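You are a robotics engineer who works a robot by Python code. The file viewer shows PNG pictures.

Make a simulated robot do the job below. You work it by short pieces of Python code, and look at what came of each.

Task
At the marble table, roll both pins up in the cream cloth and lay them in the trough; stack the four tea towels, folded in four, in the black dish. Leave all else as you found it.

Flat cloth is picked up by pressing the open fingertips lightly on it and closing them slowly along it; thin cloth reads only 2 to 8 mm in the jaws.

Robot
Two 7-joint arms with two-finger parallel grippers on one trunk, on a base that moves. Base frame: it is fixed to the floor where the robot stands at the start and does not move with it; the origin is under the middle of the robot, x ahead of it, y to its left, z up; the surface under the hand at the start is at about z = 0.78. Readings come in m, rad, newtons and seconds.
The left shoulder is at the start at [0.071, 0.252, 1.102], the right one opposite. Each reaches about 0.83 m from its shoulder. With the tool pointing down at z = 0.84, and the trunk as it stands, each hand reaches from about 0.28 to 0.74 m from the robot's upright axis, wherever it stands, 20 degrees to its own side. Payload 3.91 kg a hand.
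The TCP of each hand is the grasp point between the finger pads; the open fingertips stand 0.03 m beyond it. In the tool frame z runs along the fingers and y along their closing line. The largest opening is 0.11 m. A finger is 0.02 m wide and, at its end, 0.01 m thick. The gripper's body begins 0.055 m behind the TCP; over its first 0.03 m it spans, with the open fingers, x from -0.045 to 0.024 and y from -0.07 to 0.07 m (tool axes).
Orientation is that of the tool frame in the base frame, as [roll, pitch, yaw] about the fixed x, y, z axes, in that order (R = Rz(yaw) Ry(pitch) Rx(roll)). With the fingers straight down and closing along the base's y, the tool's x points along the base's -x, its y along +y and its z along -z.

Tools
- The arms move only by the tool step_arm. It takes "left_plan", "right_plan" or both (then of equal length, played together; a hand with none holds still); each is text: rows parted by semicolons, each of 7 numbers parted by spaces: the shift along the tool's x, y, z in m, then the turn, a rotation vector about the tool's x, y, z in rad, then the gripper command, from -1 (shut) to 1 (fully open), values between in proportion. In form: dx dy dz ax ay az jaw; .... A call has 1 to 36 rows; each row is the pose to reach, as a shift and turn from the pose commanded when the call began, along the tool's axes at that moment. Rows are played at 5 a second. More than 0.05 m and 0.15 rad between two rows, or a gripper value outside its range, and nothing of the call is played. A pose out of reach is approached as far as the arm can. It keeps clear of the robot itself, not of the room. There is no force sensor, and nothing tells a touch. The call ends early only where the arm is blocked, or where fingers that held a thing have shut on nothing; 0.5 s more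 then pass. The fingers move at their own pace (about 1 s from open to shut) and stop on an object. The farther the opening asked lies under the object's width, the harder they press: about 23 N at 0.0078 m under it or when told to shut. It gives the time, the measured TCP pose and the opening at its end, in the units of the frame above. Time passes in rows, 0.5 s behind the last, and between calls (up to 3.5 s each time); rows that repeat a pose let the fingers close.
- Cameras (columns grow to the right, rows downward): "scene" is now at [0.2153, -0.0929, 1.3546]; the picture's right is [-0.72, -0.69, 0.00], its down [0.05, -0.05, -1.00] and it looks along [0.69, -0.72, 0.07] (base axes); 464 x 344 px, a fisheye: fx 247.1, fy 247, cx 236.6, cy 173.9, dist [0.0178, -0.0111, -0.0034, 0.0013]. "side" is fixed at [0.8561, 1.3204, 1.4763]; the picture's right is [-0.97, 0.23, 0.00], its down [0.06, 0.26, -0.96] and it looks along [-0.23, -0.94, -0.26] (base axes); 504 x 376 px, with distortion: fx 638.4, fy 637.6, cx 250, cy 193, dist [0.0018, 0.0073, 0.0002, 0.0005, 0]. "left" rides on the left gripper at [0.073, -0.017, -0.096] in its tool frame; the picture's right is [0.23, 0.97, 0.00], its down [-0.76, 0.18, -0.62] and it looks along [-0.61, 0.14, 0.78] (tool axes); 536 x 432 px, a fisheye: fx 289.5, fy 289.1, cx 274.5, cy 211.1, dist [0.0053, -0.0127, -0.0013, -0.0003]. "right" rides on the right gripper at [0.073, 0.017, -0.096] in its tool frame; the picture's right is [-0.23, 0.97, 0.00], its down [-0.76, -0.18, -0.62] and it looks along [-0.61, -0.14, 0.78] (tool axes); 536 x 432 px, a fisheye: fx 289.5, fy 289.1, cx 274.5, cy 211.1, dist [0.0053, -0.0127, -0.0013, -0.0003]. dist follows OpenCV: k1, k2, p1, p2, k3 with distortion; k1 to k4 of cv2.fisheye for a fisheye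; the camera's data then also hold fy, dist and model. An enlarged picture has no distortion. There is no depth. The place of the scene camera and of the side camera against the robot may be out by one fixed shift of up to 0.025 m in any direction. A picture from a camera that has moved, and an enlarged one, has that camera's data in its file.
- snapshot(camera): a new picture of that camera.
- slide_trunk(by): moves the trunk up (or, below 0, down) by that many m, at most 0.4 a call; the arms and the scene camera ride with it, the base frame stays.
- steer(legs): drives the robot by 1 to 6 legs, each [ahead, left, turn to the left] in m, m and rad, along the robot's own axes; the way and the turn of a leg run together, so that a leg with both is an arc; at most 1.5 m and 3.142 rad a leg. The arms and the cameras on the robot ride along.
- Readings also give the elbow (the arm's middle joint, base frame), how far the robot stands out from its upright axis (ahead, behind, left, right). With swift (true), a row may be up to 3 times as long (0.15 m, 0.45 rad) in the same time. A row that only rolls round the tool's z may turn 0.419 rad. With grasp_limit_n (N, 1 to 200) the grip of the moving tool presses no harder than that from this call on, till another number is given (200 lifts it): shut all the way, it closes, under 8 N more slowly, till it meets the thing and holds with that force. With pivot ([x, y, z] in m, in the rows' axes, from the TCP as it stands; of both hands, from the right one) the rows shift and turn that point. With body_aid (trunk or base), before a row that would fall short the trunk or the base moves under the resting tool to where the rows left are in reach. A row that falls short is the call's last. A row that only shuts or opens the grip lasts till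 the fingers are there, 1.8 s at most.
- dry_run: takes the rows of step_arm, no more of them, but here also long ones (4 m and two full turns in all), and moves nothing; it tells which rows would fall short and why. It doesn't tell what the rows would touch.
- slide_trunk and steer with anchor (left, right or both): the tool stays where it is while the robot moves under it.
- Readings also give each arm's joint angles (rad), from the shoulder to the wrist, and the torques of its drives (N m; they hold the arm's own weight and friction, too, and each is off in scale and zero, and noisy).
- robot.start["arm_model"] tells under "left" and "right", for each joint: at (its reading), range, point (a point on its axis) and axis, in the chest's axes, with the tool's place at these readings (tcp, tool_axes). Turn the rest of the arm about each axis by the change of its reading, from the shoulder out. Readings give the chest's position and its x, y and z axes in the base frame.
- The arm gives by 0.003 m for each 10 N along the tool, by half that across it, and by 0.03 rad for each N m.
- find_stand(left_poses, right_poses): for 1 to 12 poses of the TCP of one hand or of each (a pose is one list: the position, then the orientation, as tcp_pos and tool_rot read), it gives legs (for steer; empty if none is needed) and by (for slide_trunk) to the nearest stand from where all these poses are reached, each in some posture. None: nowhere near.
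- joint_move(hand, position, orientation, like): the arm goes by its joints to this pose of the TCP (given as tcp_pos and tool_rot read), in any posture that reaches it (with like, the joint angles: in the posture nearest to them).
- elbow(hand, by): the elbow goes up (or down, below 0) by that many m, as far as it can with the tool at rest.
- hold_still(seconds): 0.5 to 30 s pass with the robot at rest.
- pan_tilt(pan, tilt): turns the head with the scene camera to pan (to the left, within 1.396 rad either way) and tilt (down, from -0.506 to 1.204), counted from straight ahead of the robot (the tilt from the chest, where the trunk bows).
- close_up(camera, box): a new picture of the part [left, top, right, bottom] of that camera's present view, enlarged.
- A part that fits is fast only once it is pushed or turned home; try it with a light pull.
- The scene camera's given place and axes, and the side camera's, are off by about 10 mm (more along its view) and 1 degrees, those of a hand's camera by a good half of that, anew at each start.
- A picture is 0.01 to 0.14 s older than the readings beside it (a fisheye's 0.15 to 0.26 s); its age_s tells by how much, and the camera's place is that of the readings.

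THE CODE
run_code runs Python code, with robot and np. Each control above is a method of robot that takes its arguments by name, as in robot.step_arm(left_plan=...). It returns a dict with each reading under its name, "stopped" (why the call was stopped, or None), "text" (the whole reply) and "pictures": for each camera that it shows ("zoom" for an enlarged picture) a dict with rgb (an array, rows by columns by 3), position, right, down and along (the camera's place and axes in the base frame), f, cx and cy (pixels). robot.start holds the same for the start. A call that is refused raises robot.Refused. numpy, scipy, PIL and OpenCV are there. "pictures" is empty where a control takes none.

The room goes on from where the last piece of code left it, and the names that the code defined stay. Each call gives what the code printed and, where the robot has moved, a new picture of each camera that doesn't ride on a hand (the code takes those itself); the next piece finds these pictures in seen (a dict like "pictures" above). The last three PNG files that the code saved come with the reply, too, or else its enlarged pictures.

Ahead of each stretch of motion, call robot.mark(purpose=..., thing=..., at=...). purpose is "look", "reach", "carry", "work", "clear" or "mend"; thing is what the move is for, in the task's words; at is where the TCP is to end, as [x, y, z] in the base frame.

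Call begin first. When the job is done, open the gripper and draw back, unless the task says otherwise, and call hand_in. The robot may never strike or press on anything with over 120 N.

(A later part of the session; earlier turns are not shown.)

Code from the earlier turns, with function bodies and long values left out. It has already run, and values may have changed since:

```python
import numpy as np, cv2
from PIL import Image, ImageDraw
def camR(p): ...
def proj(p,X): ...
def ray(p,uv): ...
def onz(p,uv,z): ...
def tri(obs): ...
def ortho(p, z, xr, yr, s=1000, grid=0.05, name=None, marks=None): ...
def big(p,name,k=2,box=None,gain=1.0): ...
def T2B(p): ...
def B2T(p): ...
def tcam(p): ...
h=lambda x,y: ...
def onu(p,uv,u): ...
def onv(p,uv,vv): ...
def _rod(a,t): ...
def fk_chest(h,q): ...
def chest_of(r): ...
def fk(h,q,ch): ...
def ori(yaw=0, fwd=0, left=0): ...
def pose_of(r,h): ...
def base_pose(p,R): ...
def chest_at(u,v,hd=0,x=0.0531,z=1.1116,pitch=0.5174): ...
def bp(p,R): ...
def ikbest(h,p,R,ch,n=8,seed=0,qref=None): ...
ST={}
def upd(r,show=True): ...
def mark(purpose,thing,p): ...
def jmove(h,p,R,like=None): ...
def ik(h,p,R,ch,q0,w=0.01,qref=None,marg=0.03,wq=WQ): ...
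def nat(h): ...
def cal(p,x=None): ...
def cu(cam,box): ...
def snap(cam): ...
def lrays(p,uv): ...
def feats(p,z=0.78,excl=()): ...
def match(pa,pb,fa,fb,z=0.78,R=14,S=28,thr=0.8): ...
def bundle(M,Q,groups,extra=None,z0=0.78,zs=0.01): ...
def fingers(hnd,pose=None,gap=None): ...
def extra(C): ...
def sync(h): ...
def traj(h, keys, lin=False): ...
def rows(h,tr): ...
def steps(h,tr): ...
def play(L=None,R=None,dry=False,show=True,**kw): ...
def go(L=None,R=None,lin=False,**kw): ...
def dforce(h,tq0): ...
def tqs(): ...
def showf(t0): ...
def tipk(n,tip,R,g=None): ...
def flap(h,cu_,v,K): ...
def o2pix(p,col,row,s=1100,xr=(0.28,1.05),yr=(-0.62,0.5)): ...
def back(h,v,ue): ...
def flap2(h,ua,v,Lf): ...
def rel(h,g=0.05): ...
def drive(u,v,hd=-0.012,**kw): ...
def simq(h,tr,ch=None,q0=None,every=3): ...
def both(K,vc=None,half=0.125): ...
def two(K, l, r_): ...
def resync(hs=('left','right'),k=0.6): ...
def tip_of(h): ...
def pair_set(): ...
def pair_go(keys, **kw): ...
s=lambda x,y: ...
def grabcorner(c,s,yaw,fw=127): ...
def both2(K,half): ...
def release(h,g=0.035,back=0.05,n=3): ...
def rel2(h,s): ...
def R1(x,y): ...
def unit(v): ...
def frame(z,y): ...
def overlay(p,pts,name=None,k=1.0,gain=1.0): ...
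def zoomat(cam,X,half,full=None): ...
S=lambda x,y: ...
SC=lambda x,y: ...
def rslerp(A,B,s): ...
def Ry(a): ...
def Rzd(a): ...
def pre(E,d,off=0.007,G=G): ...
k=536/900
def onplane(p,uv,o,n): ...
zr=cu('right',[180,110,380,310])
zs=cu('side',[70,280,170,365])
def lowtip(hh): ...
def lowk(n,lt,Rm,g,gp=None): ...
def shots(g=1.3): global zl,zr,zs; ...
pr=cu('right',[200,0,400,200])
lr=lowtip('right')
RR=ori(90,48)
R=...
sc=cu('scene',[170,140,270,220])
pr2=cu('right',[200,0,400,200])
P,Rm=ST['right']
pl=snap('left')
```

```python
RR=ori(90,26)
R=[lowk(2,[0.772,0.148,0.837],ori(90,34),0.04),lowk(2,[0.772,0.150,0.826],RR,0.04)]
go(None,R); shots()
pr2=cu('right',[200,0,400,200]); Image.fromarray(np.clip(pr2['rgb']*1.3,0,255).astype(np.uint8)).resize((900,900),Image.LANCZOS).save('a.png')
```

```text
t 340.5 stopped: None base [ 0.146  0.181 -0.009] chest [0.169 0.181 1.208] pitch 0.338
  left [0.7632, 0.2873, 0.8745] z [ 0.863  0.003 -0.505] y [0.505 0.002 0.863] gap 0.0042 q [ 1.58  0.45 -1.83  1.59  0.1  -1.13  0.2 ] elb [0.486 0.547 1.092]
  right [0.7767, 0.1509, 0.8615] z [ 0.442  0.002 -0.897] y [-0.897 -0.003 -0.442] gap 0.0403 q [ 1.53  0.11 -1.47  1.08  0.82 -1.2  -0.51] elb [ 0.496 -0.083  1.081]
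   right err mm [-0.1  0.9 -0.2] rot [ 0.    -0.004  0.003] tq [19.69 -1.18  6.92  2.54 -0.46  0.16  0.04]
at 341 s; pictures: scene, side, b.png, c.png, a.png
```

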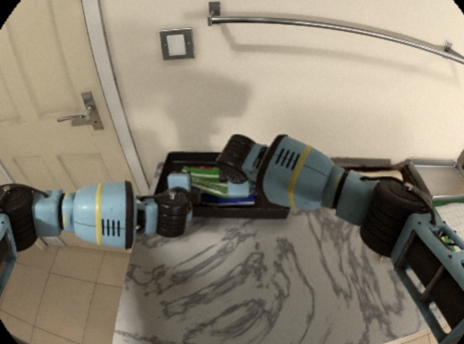

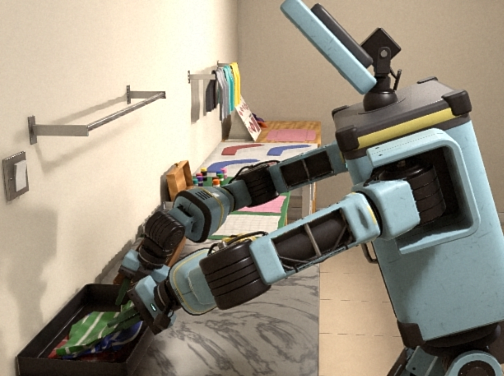

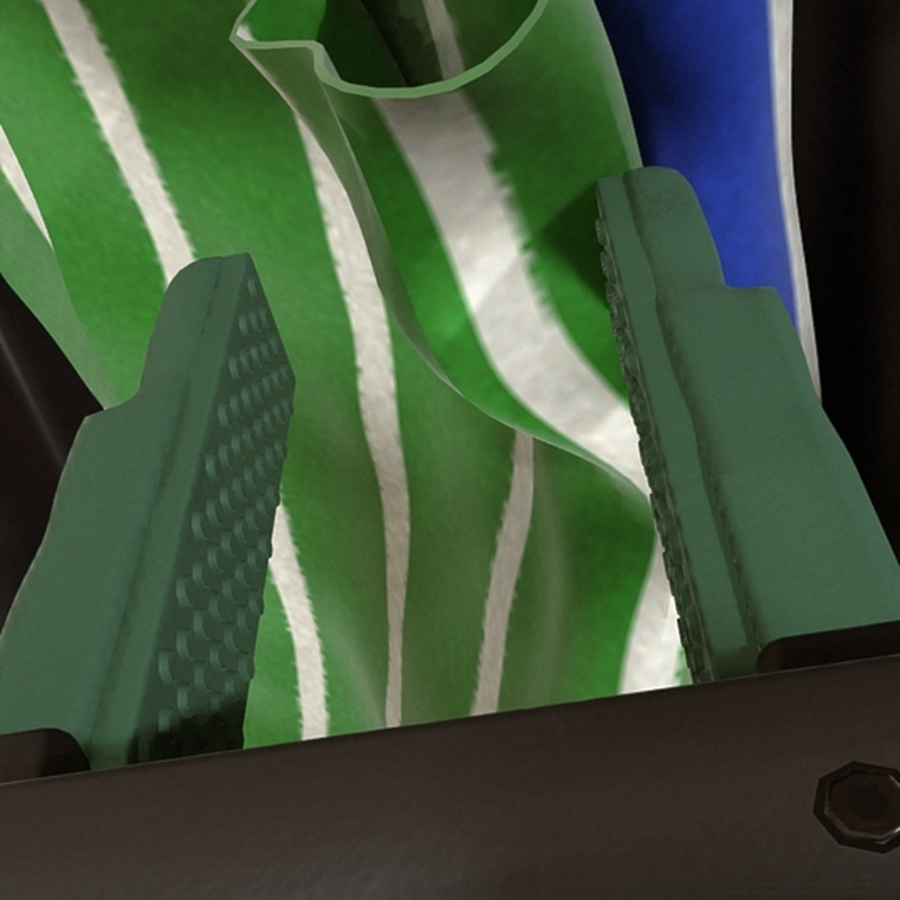

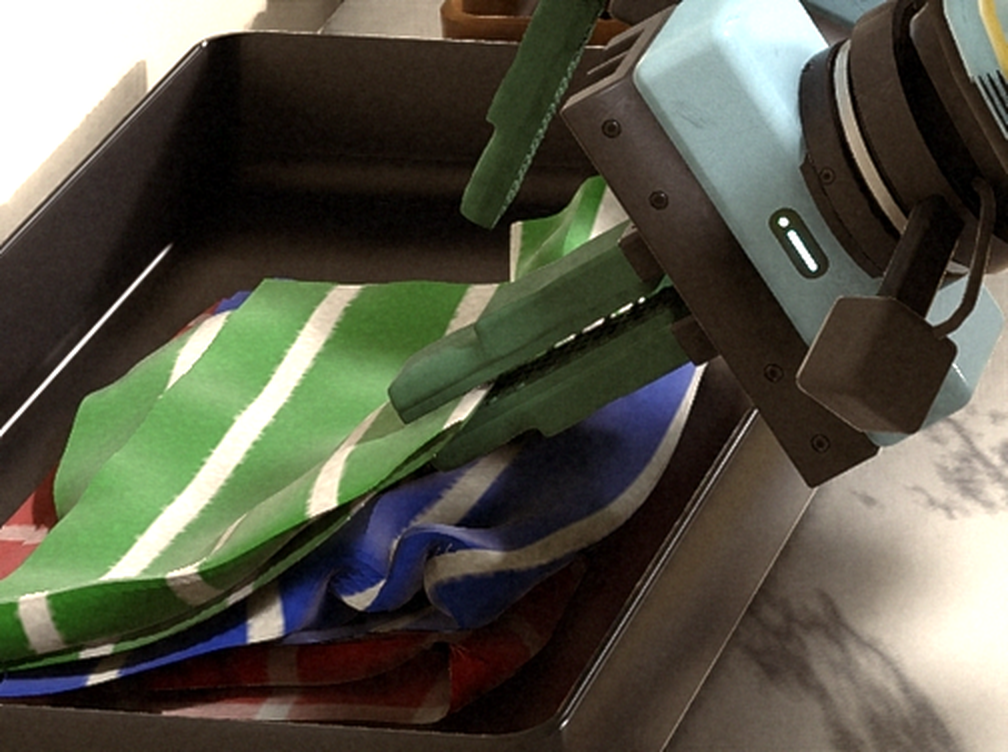

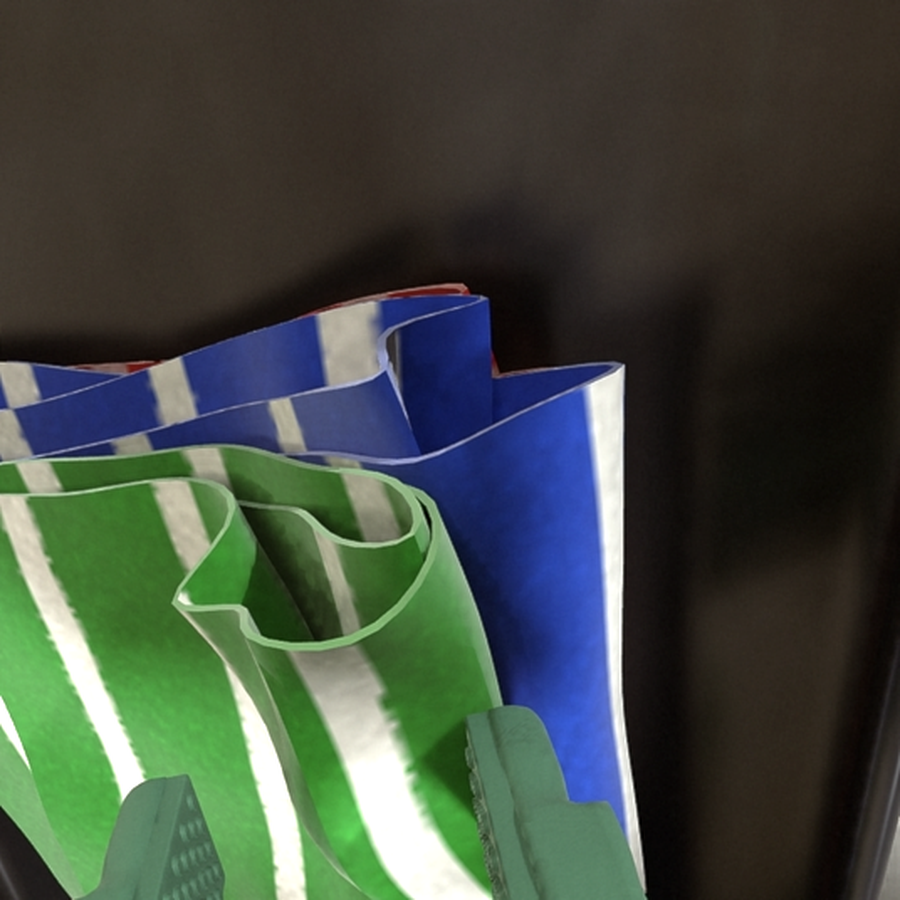

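```python
P,Rm=ST['right']
for a in [(425,520),(380,545),(435,540),(320,645),(178,602),(235,500),(622,367),(400,462),(470,590),(500,700)]:
    for v in (0.106,0.112,0.118,0.13,0.145): 
        X=onplane(pr2,np.array(a)*k,np.array([0,v,0]),np.array([0,1.,0]))
        if 0.795<X[2]<0.865: print(a,X,Rm.T@(X-P))
print(tri([(cal(pr2),np.array([178,602])*k),(cal(zs),np.array([513,224])/2)]))
print(tri([(cal(pr2),np.array([320,645])*k),(cal(zs),np.array([612,185])/2)]))
```

```text
(425, 520) [0.761 0.106 0.851] [0.045 0.019 0.002]
(425, 520) [0.77  0.112 0.832] [0.039 0.019 0.023]
(425, 520) [0.778 0.118 0.813] [0.033 0.02  0.044]
(380, 545) [0.763 0.106 0.857] [ 0.045  0.014 -0.002]
(380, 545) [0.772 0.112 0.839] [0.039 0.014 0.018]
(380, 545) [0.781 0.118 0.822] [0.033 0.013 0.038]
(435, 540) [0.758 0.106 0.857] [ 0.045  0.019 -0.005]
(435, 540) [0.766 0.112 0.839] [0.039 0.02  0.015]
(435, 540) [0.774 0.118 0.821] [0.033 0.021 0.035]
(320, 645) [0.775 0.118 0.852] [0.033 0.005 0.007]
(320, 645) [0.792 0.13  0.826] [0.021 0.002 0.038]
(178, 602) [0.792 0.112 0.853] [ 0.039 -0.01   0.014]
(178, 602) [0.805 0.118 0.838] [ 0.033 -0.015  0.034]
(178, 602) [0.83  0.13  0.807] [ 0.021 -0.024  0.073]
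(235, 500) [0.792 0.106 0.837] [ 0.045 -0.003  0.028]
(235, 500) [0.807 0.112 0.815] [ 0.039 -0.007  0.055]
(622, 367) [0.755 0.106 0.797] [0.045 0.048 0.048]
(400, 462) [0.773 0.106 0.829] [0.045 0.018 0.027]
(400, 462) [0.784 0.112 0.806] [0.039 0.018 0.053]
(470, 590) [0.756 0.112 0.854] [ 0.039  0.022 -0.003]
(470, 590) [0.762 0.118 0.839] [0.033 0.023 0.014]
(470, 590) [0.775 0.13  0.808] [0.021 0.025 0.047]
(500, 700) [0.759 0.13  0.842] [0.021 0.024 0.009]
(500, 700) [0.77  0.145 0.814] [0.006 0.027 0.04 ]
(array([0.817, 0.123, 0.826]), [0.0017, 0.0017])
(array([0.787, 0.125, 0.839]), [0.0028, 0.0028])
at 341 s; pictures: none, as the robot has not moved
```

```python
RR=ori(90,24)
R=[lowk(1,[0.763,0.150,0.828],RR,0.046,0.042),lowk(1,[0.762,0.150,0.818],RR,0.046),lowk(1,[0.764,0.150,0.8175],RR,0.032,0.036),lowk(1,[0.768,0.150,0.8175],RR,0.02,0.024),lowk(1,[0.771,0.150,0.818],RR,0.008,0.012),lowk(1,[0.772,0.150,0.8185],RR,0.0,0.005),lowk(1,[0.772,0.150,0.8185],RR,0.0,0.005)]
go(None,R,lin=True); shots()
pr2=cu('right',[200,0,400,200]); Image.fromarray(np.clip(pr2['rgb']*1.3,0,255).astype(np.uint8)).resize((900,900),Image.LANCZOS).save('a.png')
```

```text
t 342.6 stopped: None base [ 0.146  0.181 -0.009] chest [0.169 0.181 1.208] pitch 0.338
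  left [0.7633, 0.2875, 0.8746] z [ 0.863  0.003 -0.505] y [0.505 0.002 0.863] gap 0.0042 q [ 1.58  0.45 -1.83  1.59  0.1  -1.13  0.2 ] elb [0.486 0.547 1.092]
  right [0.7624, 0.1505, 0.8467] z [ 0.408  0.003 -0.913] y [-0.913 -0.002 -0.408] gap 0.0023 q [ 1.51  0.12 -1.47  1.11  0.82 -1.21 -0.5 ] elb [ 0.493 -0.086  1.073]
   right err mm [ 0.3  0.5 -0.2] rot [ 0.002 -0.002  0.003] tq [19.66 -2.17  7.06  2.09 -0.3   0.2  -0.04]
at 343 s; pictures: scene, side, b.png, c.png, a.png
```

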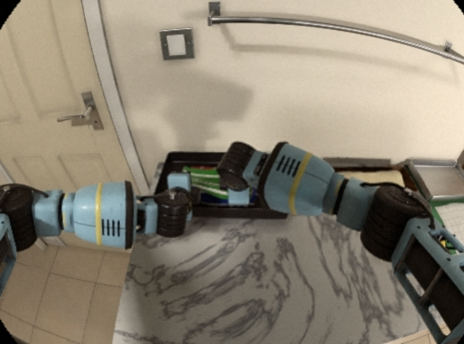

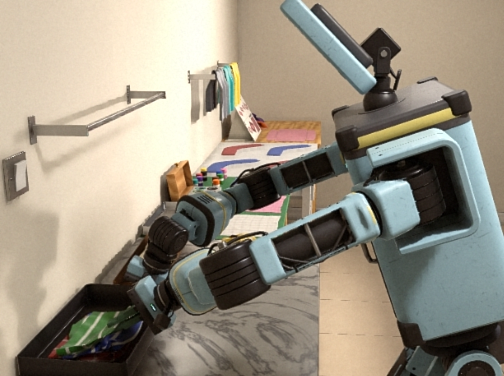

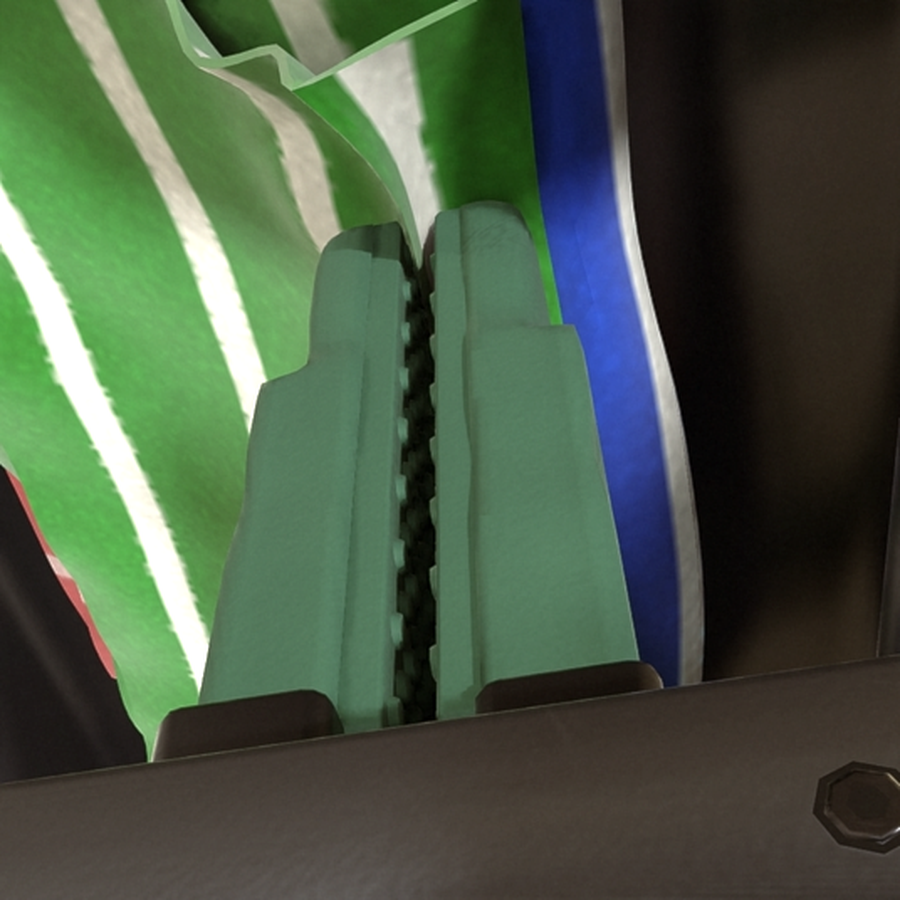

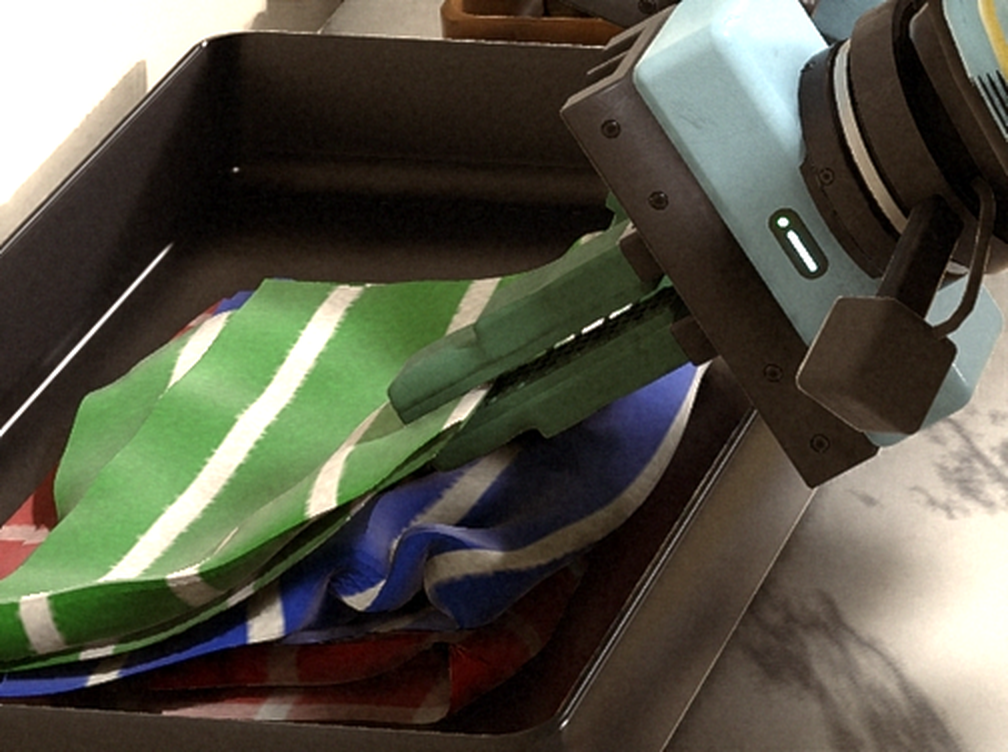

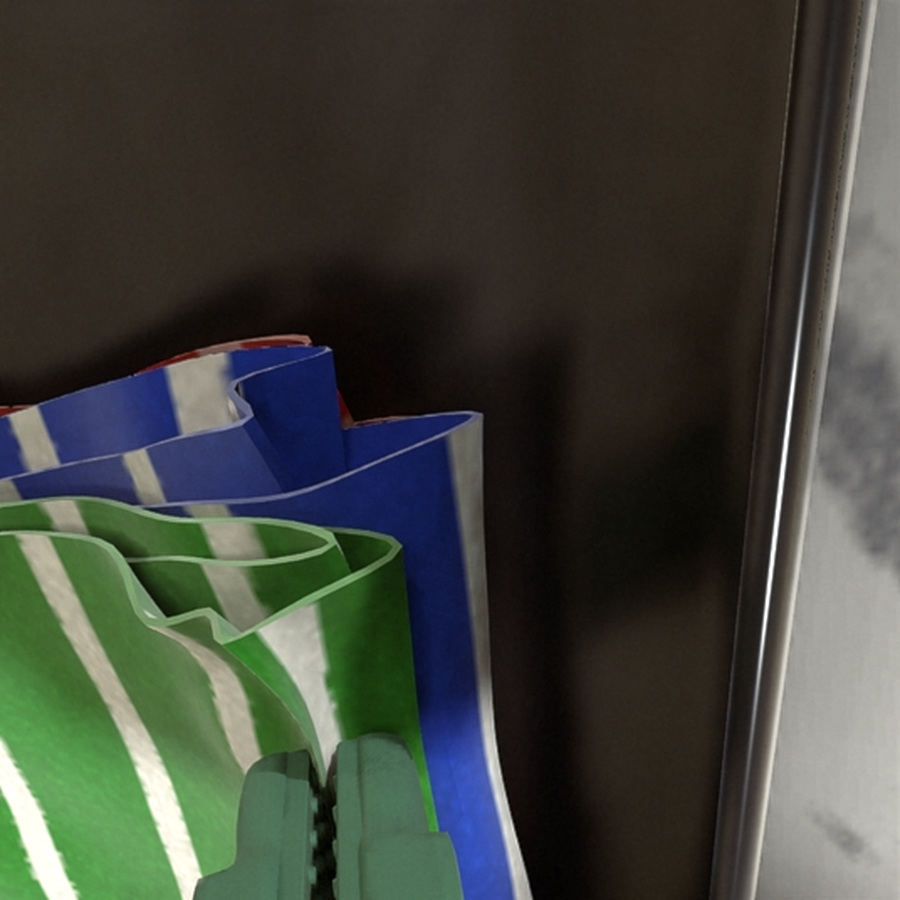

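```python
tl,tr_=tip_of('left'),tip_of('right'); print(tl,tr_)
R=[tipk(1,tr_+[0,0,0.003],ori(90,24),0.014),tipk(1,tr_+[0,0,0.016],ori(90,27),0.026),tipk(2,tr_+[-0.014,0,0.05],ori(90,41),0.036),tipk(3,[0.722,0.155,0.885],ori(90,58),0.04)]
L=[tipk(3,tl,ori(-90,60),0),tipk(4,tl+[-0.006,0.0,0.045],ori(-90,60),0)]
go(L,R); 
pr=snap('right'); big(pr,'a.png',2,gain=1.3)
zs=cu('side',[50,265,170,365]); big(zs,'b.png',2,gain=1.4)
sc=cu('scene',[170,140,270,220]); big(sc,'c.png',2)
```

```text
[0.788 0.288 0.859] [0.774 0.15  0.82 ]
t 344.4 stopped: None base [ 0.146  0.181 -0.009] chest [0.169 0.181 1.208] pitch 0.337
  left [0.7574, 0.2878, 0.9194] z [ 0.863  0.003 -0.505] y [0.505 0.002 0.863] gap 0.0042 q [ 1.66  0.48 -1.81  1.7   0.18 -1.19  0.15] elb [0.488 0.559 1.118]
  right [0.6966, 0.1555, 0.901] z [ 0.847  0.002 -0.531] y [-0.531  0.002 -0.847] gap 0.0387 q [ 1.46  0.3  -1.66  1.72  0.09 -1.41  0.06] elb [ 0.478 -0.143  1.057]
   left err mm [ 0.9 -0.2  0.1] rot [-0.     0.006  0.004] tq [20.27 -0.34  5.77  2.89 -0.69 -0.21 -0.01]
   right err mm [0.  0.5 0.1] rot [0.003 0.002 0.   ] tq [16.54 -1.78  8.12  2.46 -0.75  0.04 -0.07]
at 344 s; pictures: scene, side, a.png, b.png, c.png
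```

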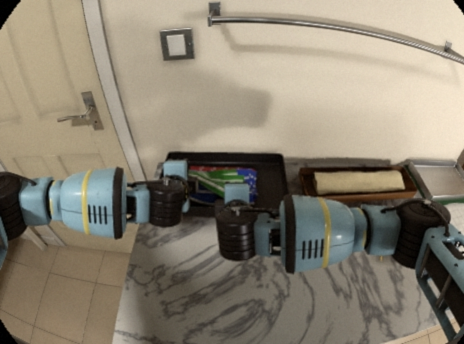

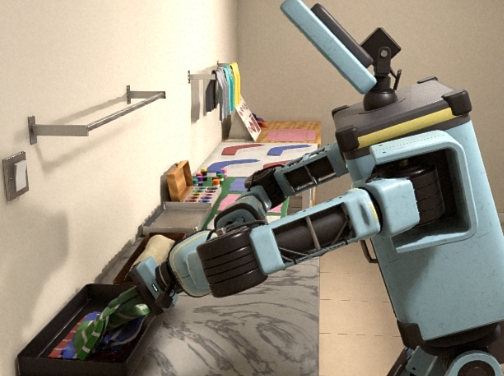

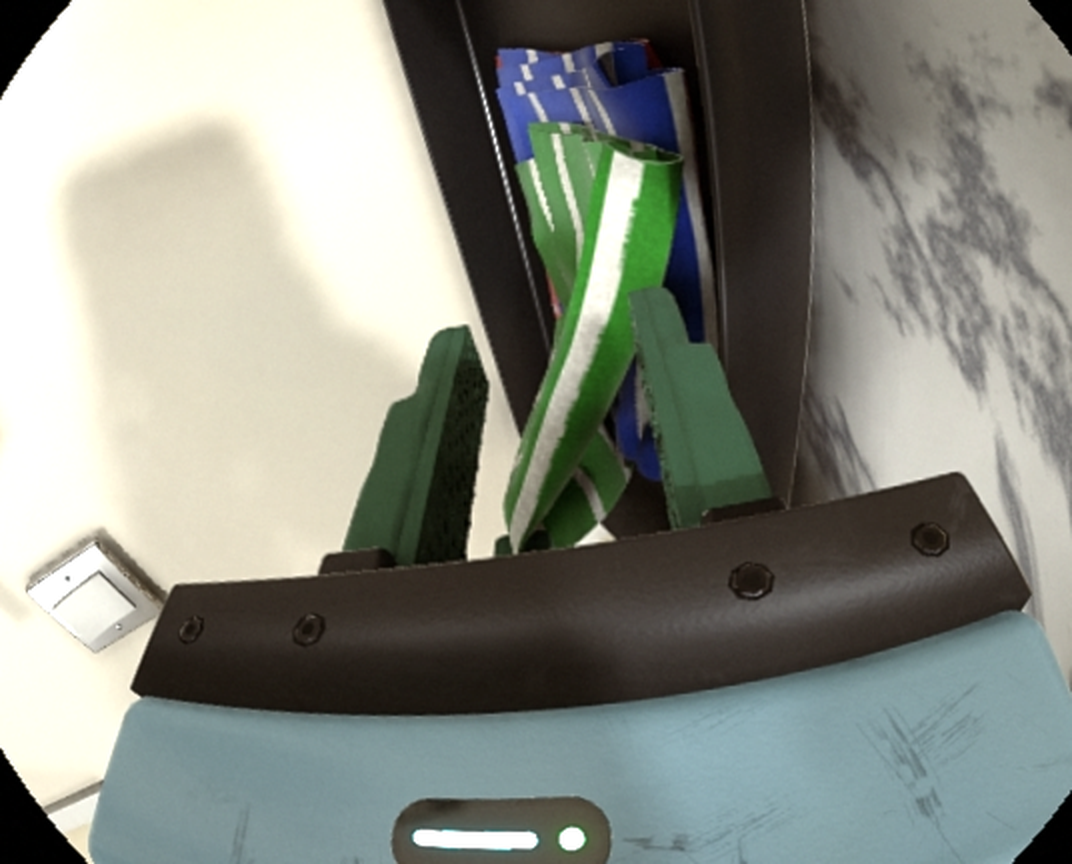

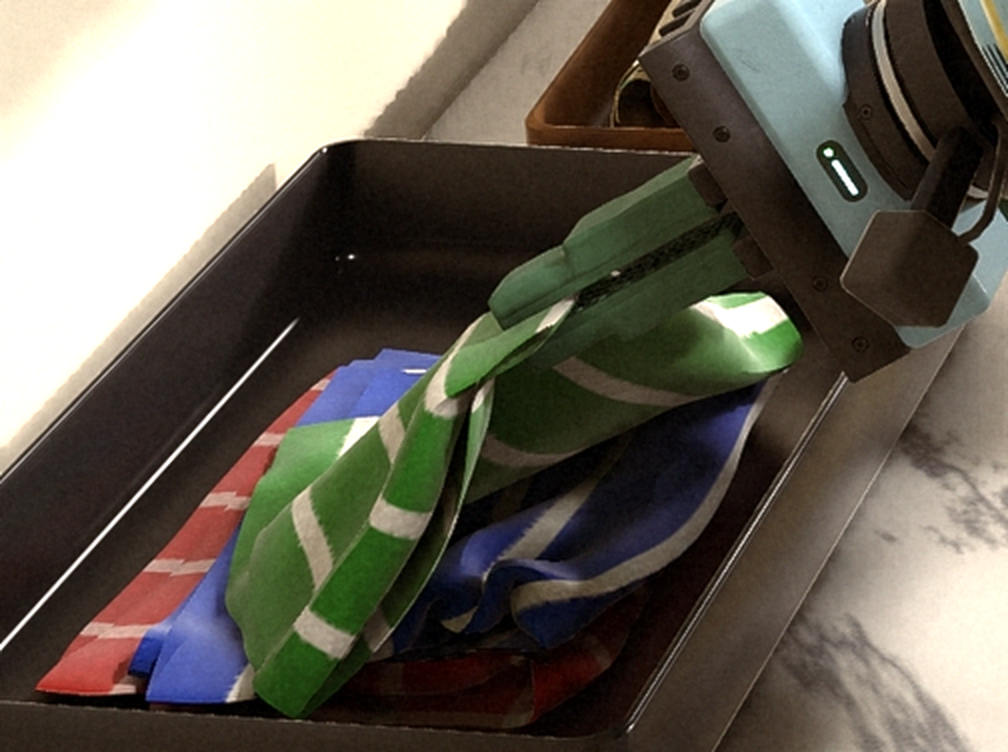

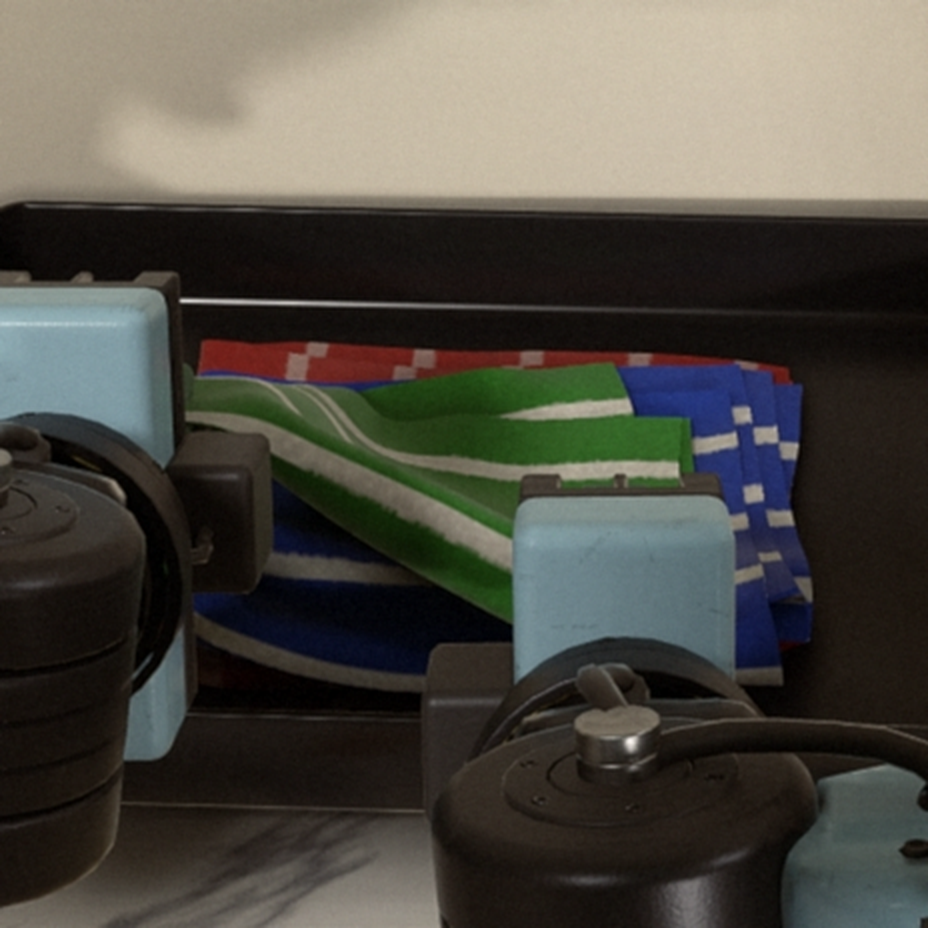

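```python
zr=cu('right',[235,30,385,180]); Image.fromarray(np.clip(zr['rgb']*1.2,0,255).astype(np.uint8)).resize((900,900),Image.LANCZOS).save('a.png')
zs=cu('side',[105,285,165,335]); big(zs,'b.png',2,gain=1.3)
zl=snap('left'); big(zl,'c.png',2,gain=1.3)
```

```text
at 344 s; pictures: a.png, b.png, c.png
```

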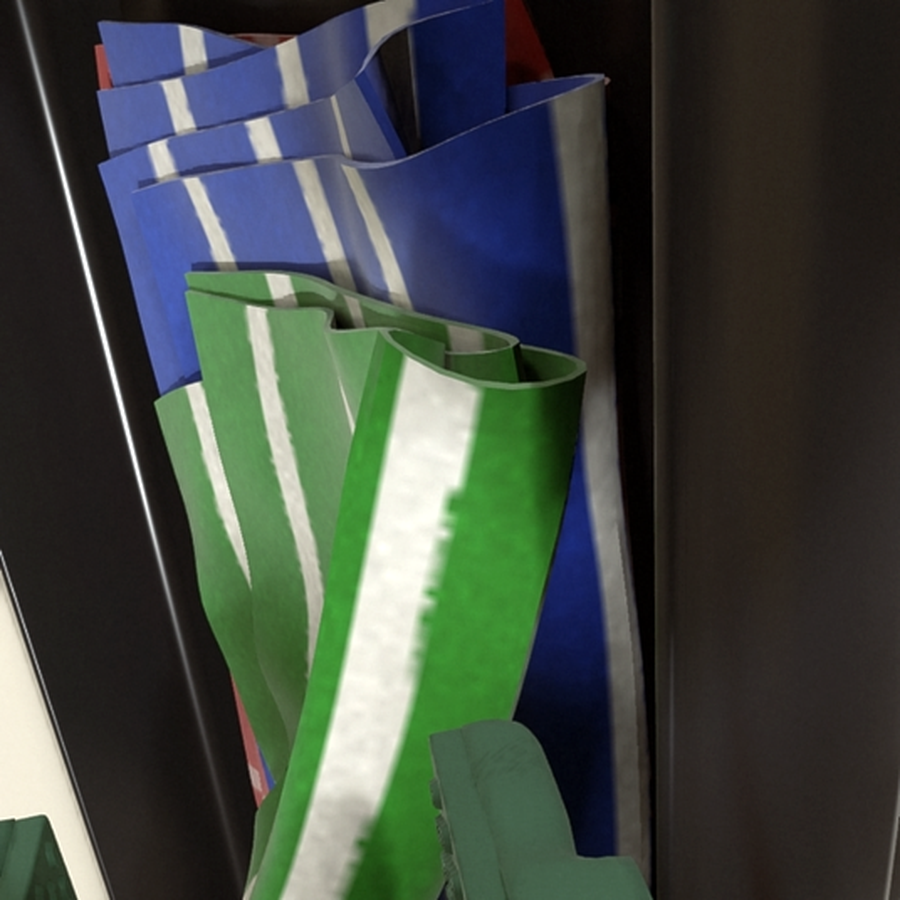

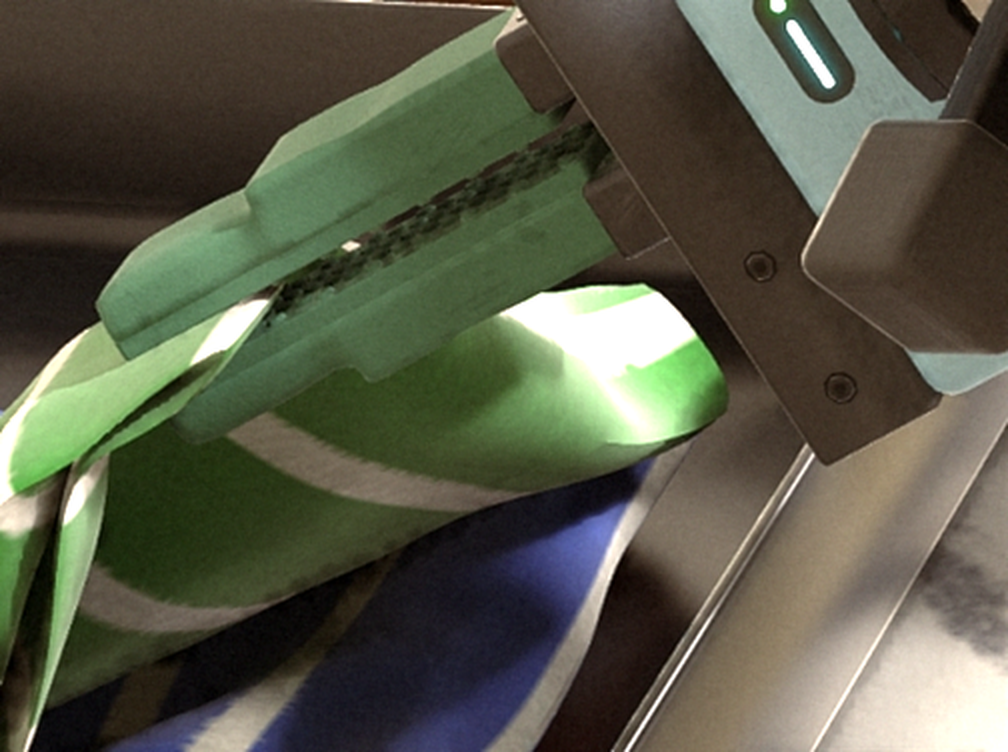

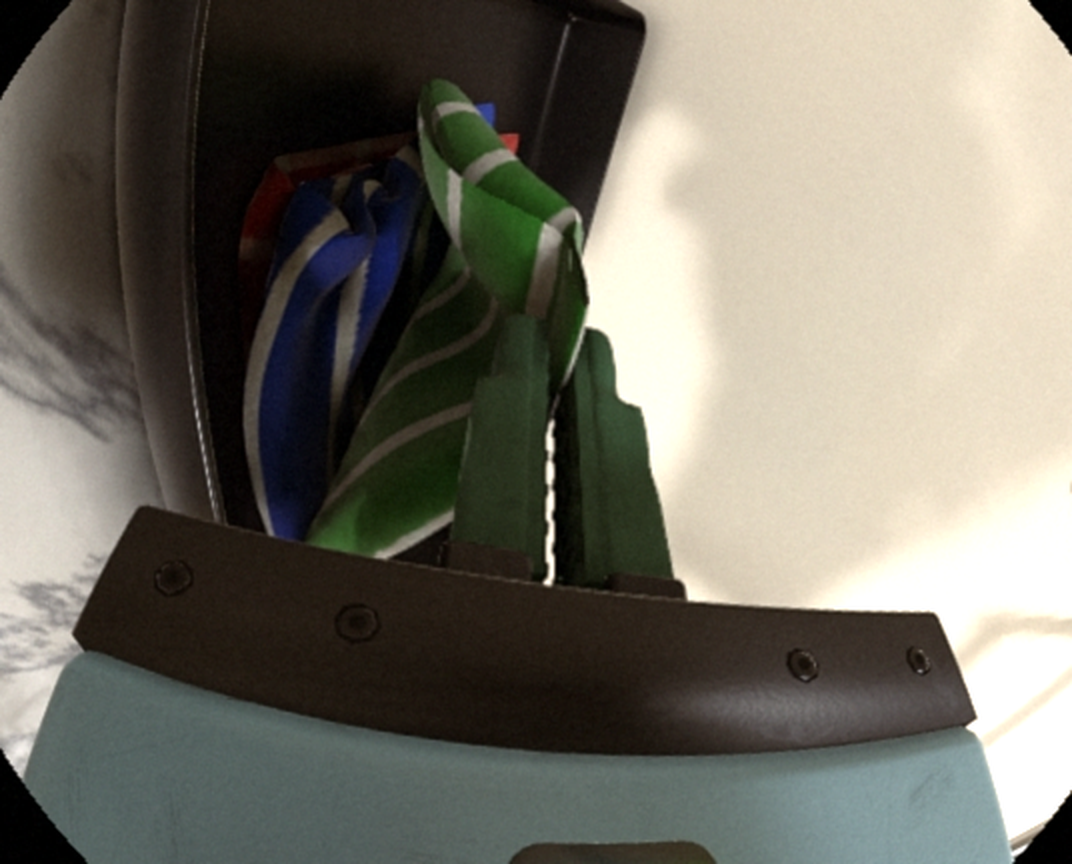

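```python
for a,b in [((583,365),(727,400)),((482,388),(697,337)),((405,360),(648,285)),((455,492),(622,377))]:
    print(a,tri([(cal(zr),np.array(a)*k),(cal(zs),np.array(b)/2)]))
P,Rm=ST['left']
for y in (0.002,-0.002):
    print(proj(cal(zs),P+Rm@np.array([0.01,y,0.03]))*2)
print(proj(cal(zs),P+Rm@np.array([0.01,-0.012,0.03]))*2,proj(cal(zs),P+Rm@np.array([0.01,0.012,0.03]))*2)
# scene view
scp=cal(sc)
for a in [(510,535),(510,570),(510,620),(400,470),(400,500),(400,550)]:
    print(a,[np.round(onz(scp,np.array(a)/2,z),3).tolist() for z in (0.84,0.86,0.88)])
for a in [(612,365),(690,418),(780,685),(740,365)]: print(a,onz(scp,np.array(a)/2,0.806))
```

```text
(583, 365) (array([0.745, 0.13 , 0.816]), [0.0012, 0.0012])
(482, 388) (array([0.75 , 0.13 , 0.827]), [0.0006, 0.0006])
(405, 360) (array([0.758, 0.125, 0.832]), [0.0015, 0.0015])
(455, 492) (array([0.759, 0.144, 0.826]), [0.0006, 0.0006])
[156.43  329.592]
[171.752 352.445]
[209.983 409.467] [118.053 272.353]
(510, 535) [[0.782, 0.19, 0.84], [0.764, 0.189, 0.86], [0.746, 0.188, 0.88]]
(510, 570) [[0.767, 0.19, 0.84], [0.75, 0.189, 0.86], [0.733, 0.187, 0.88]]
(510, 620) [[0.748, 0.189, 0.84], [0.731, 0.188, 0.86], [0.715, 0.187, 0.88]]
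(400, 470) [[0.81, 0.226, 0.84], [0.791, 0.223, 0.86], [0.772, 0.221, 0.88]]
(400, 500) [[0.797, 0.225, 0.84], [0.778, 0.222, 0.86], [0.76, 0.22, 0.88]]
(400, 550) [[0.776, 0.224, 0.84], [0.758, 0.221, 0.86], [0.741, 0.219, 0.88]]
(612, 365) [0.893 0.157 0.806]
(690, 418) [0.866 0.131 0.806]
(780, 685) [0.749 0.107 0.806]
(740, 365) [0.892 0.112 0.806]
at 344 s; pictures: none, as the robot has not moved
```

```python
tl=tip_of('left')
L=[tipk(4,tl+[0.04,0.005,0.012],ori(-90,56),0)]
RR=ori(90,32,17)
R=[lowk(4,[0.737,0.160,0.868],RR,0.05)]
print(RR)
go(L,R,lin=True)
pr=cu('right',[200,40,400,240]); Image.fromarray(np.clip(pr['rgb']*1.2,0,255).astype(np.uint8)).resize((900,900),Image.LANCZOS).save('a.png')
zs=cu('side',[80,275,165,345]); big(zs,'b.png',2,gain=1.3)
pl=snap('left'); big(pl,'c.png',2,gain=1.3)
```

```text
[[-0.    -0.848  0.53 ]
 [-0.956  0.155  0.248]
 [-0.292 -0.507 -0.811]]
t 346.0 stopped: None base [ 0.146  0.181 -0.009] chest [0.169 0.181 1.208] pitch 0.338
  left [0.7986, 0.2927, 0.9335] z [ 0.829  0.003 -0.559] y [0.559 0.002 0.829] gap 0.0042 q [ 1.7   0.45 -1.77  1.56  0.34 -1.08  0.02] elb [0.497 0.549 1.132]
  right [0.7428, 0.1496, 0.9051] z [ 0.529  0.25  -0.811] y [-0.849  0.157 -0.505] gap 0.0507 q [ 1.52  0.35 -1.45  1.5   0.78 -1.06 -0.23] elb [ 0.484 -0.162  1.084]
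   left err mm [ 1.  -0.3  0.4] rot [ 0.    -0.     0.004] tq [22.16  0.03  5.89  2.79 -0.49 -0.23 -0.05]
   right err mm [0.5 0.9 0.1] rot [ 0.003  0.002 -0.001] tq [17.72 -0.93  8.3   2.37 -0.48  0.4   0.01]
at 346 s; pictures: scene, side, a.png, b.png, c.png
```

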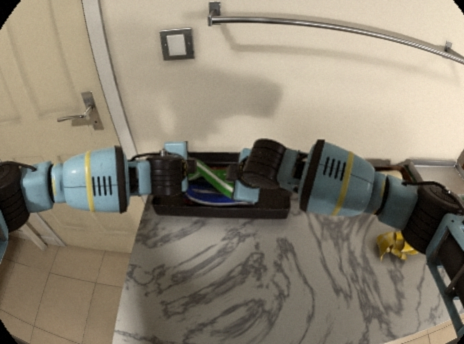

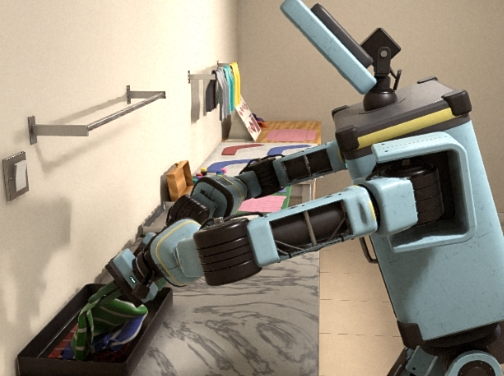

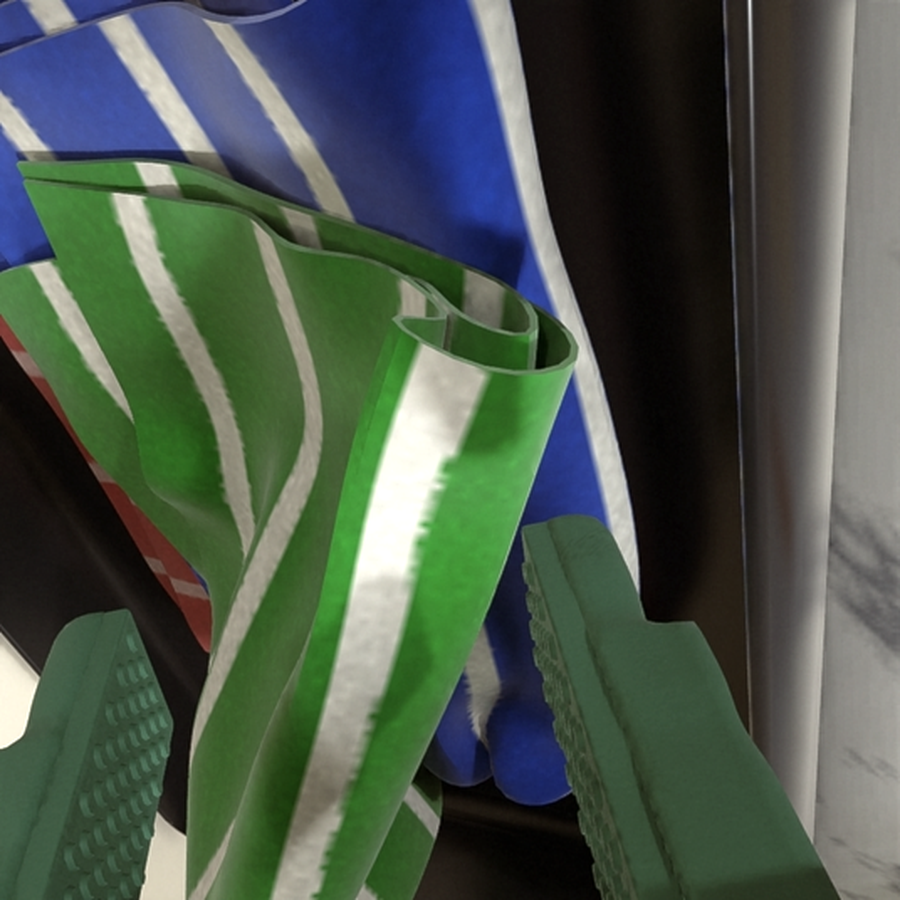

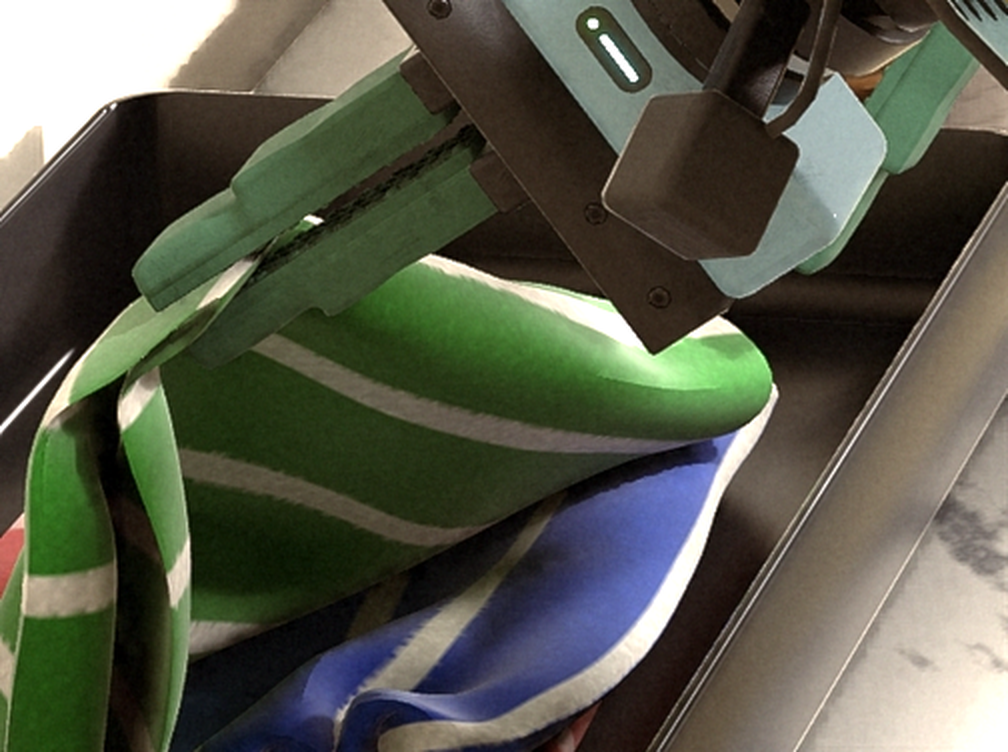

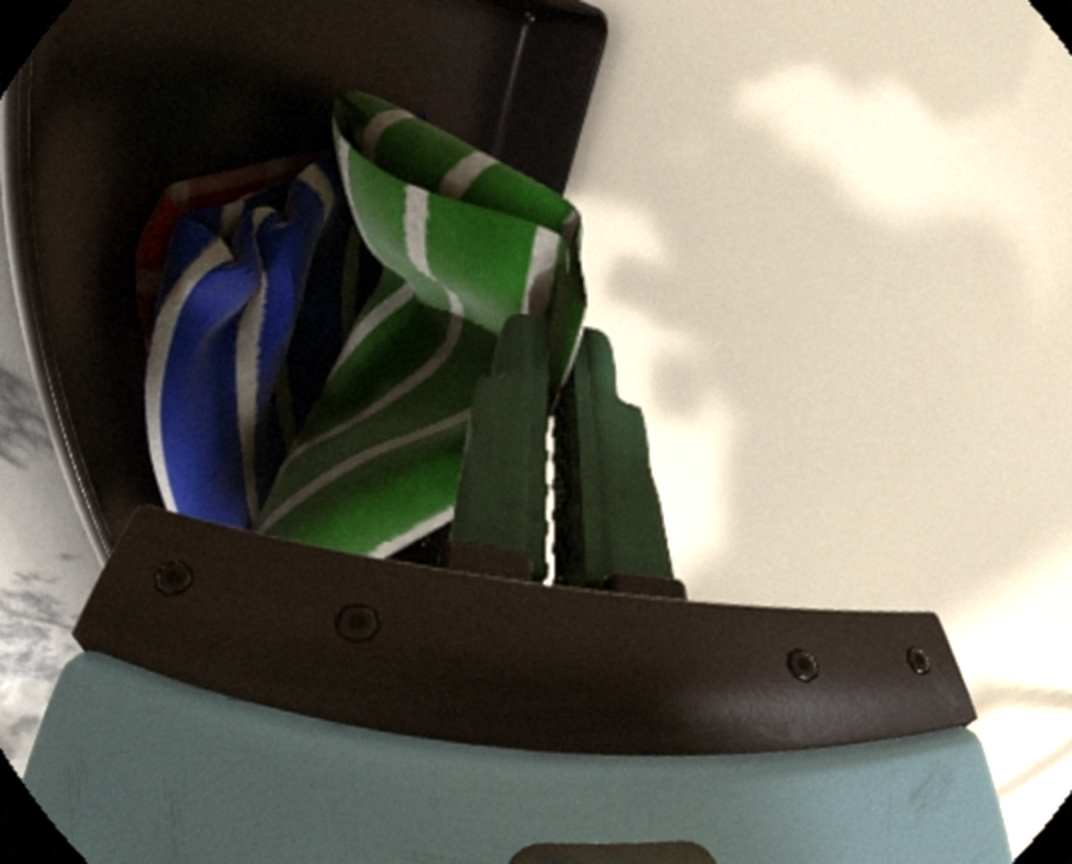

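```python
P,Rm=ST['left']
print(proj(cal(zs),P+Rm@np.array([0.01,0.002,0.03]))*2,'seen (160,313)')
bias=proj(cal(zs),P+Rm@np.array([0.01,0.002,0.03]))*2-np.array([160,313])
P,Rm=ST['right']
print('right lower tip',proj(cal(zs),np.array([P+Rm@np.array([x,y,0.03]) for x in (-0.01,0.01) for y in (0.025,0.033)]))*2,'seen (800-820,273)')
for a,b in [((577,355),(773,385)),((490,370),(742,335)),((455,455),(680,340))]:
    X,e=tri([(cal(pr),np.array(a)*k),(cal(zs),(np.array(b)+bias)/2)]); print(a,X,e,Rm.T@(X-P))
sc=cu('scene',[180,145,260,215]); big(sc,'a.png',2)
print(tip_of('left'))
```

```text
[179.317 288.336] seen (160,313)
right lower tip [[780.949 245.397]
 [811.126 266.076]
 [802.763 233.96 ]
 [832.552 254.36 ]] seen (800-820,273)
(577, 355) [0.74  0.151 0.834] [0.0007, 0.0007] [0.019 0.038 0.057]
(490, 370) [0.748 0.146 0.844] [0.0007, 0.0007] [0.022 0.026 0.052]
(455, 455) [0.758 0.159 0.847] [0.0022, 0.0022] [0.009 0.018 0.057]
[0.822 0.293 0.916]
at 346 s; pictures: a.png
```

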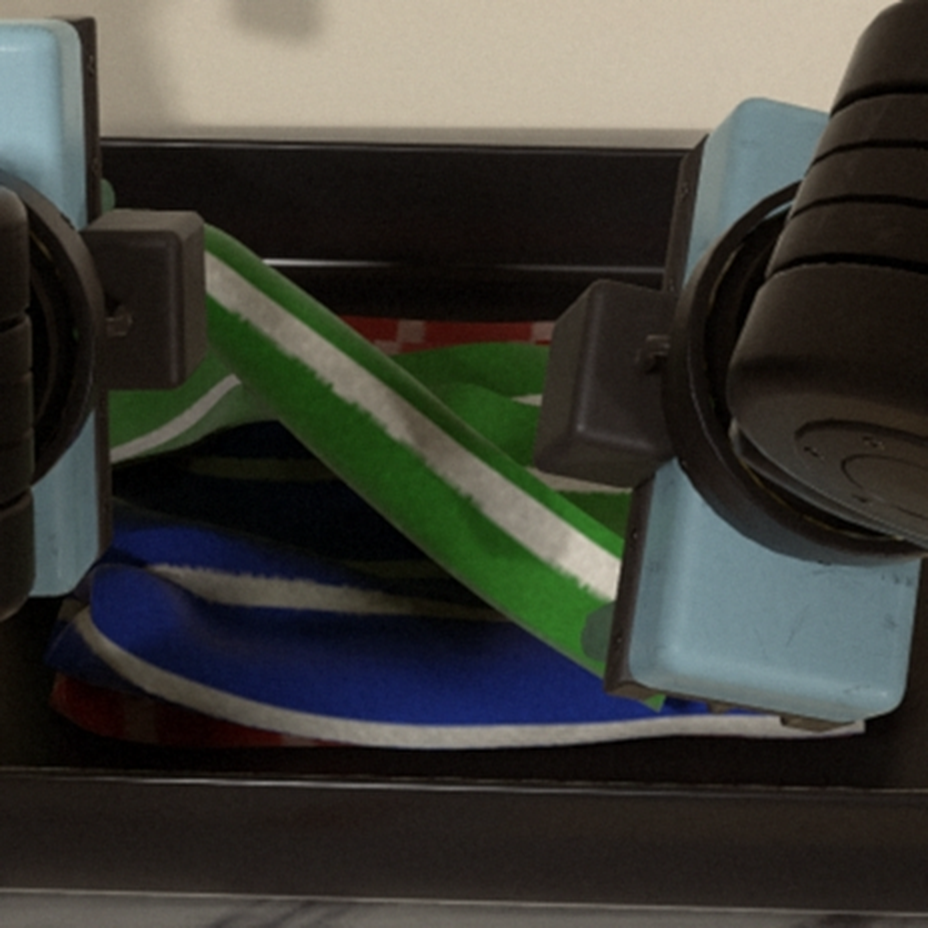

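```python
def curve_tri(pa,A,pb,B):
    B=np.array(B,float); t=np.linspace(0,len(B)-1,200); Bi=np.c_[np.interp(t,range(len(B)),B[:,0]),np.interp(t,range(len(B)),B[:,1])]
    out=[]
    for a in A:
        r=[tri([(cal(pa),a),(cal(pb),b)]) for b in Bi]; i=int(np.argmin([x[1][0] for x in r])); out.append((r[i][0],r[i][1][0],i))
    return out
for nm,A,B in [('near edge',[(490,370),(455,455),(420,530),(395,640),(365,735),(320,895)],[(680,645),(612,603),(560,570),(465,495),(395,440),(330,385),(208,292)]),
  ('far edge',[(420,345),(375,490),(345,630),(305,765),(275,890)],[(700,615),(618,560),(540,505),(420,410),(208,255)]),
  ('near fold',[(577,358),(550,440),(520,520),(480,625),(440,725),(400,810)],[(662,708),(605,678),(510,618),(380,515),(275,418),(210,345)])]:
    for X,e,i in curve_tri(pr,np.array(A)*k,sc,np.array(B)/2): print(nm,X,e,i)
```

```text
near edge [0.752 0.15  0.838] 0.0011 0
near edge [0.758 0.161 0.843] 0.0 21
near edge [0.768 0.175 0.845] 0.0 55
near edge [0.773 0.19  0.857] 0.0 82
near edge [0.78  0.205 0.868] 0.0 107
near edge [0.79  0.232 0.89 ] 0.0001 165
far edge [0.761 0.146 0.839] 0.0009 0
far edge [0.771 0.164 0.848] 0.0 46
far edge [0.778 0.184 0.861] 0.0 99
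far edge [0.79  0.206 0.876] 0.0 139
far edge [0.8   0.231 0.892] 0.0 168
near fold [0.743 0.156 0.829] 0.0 2
near fold [0.748 0.168 0.832] 0.0 38
near fold [0.754 0.18  0.837] 0.0001 60
near fold [0.763 0.198 0.846] 0.0001 88
near fold [0.773 0.216 0.857] 0.0001 111
near fold [0.782 0.232 0.868] 0.0001 135
at 346 s; pictures: none, as the robot has not moved
```

```python
S=np.array([0.769,0.174,0.852]); d_=unit([0.375,0.788,0.488]); e1=unit([d_[1],-d_[0],0]); e2=np.cross(d_,e1); e2*=np.sign(-e2[2])
zc=unit(e1+e2*1.05); yc=unit(np.cross(d_,zc)); yc*=np.sign(yc[2])
RR=frame(zc,-yc); print(zc,yc)
R=[lowk(5,S-0.022*zc-0.027*yc,RR,0.046),lowk(3,S+0.021*zc-0.026*yc,RR,0.046)]
go(None,R,dry=True); simq('right',traj('right',R))
```

```text
[ 0.775  0.023 -0.632] [ 0.509 -0.615  0.602]
8 rows {'right': (np.float64(0.019), 0.185)}
every row is in reach
right 2 [ 1.37  0.26 -1.42  1.57  0.26 -1.27  0.36] e 0.0 0.0 elb [ 0.47 -0.13  1.04] wr [0.59 0.15 1.02]
right 5 [ 1.32  0.2  -1.43  1.49  0.14 -1.28  0.48] e 0.0 0.0 elb [ 0.46 -0.11  1.02] wr [0.58 0.17 1.  ]
right 7 [ 1.33  0.15 -1.43  1.33  0.14 -1.16  0.46] e 0.0 0.0 elb [ 0.47 -0.1   1.02] wr [0.61 0.17 0.98]
at 346 s; pictures: scene, side
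```

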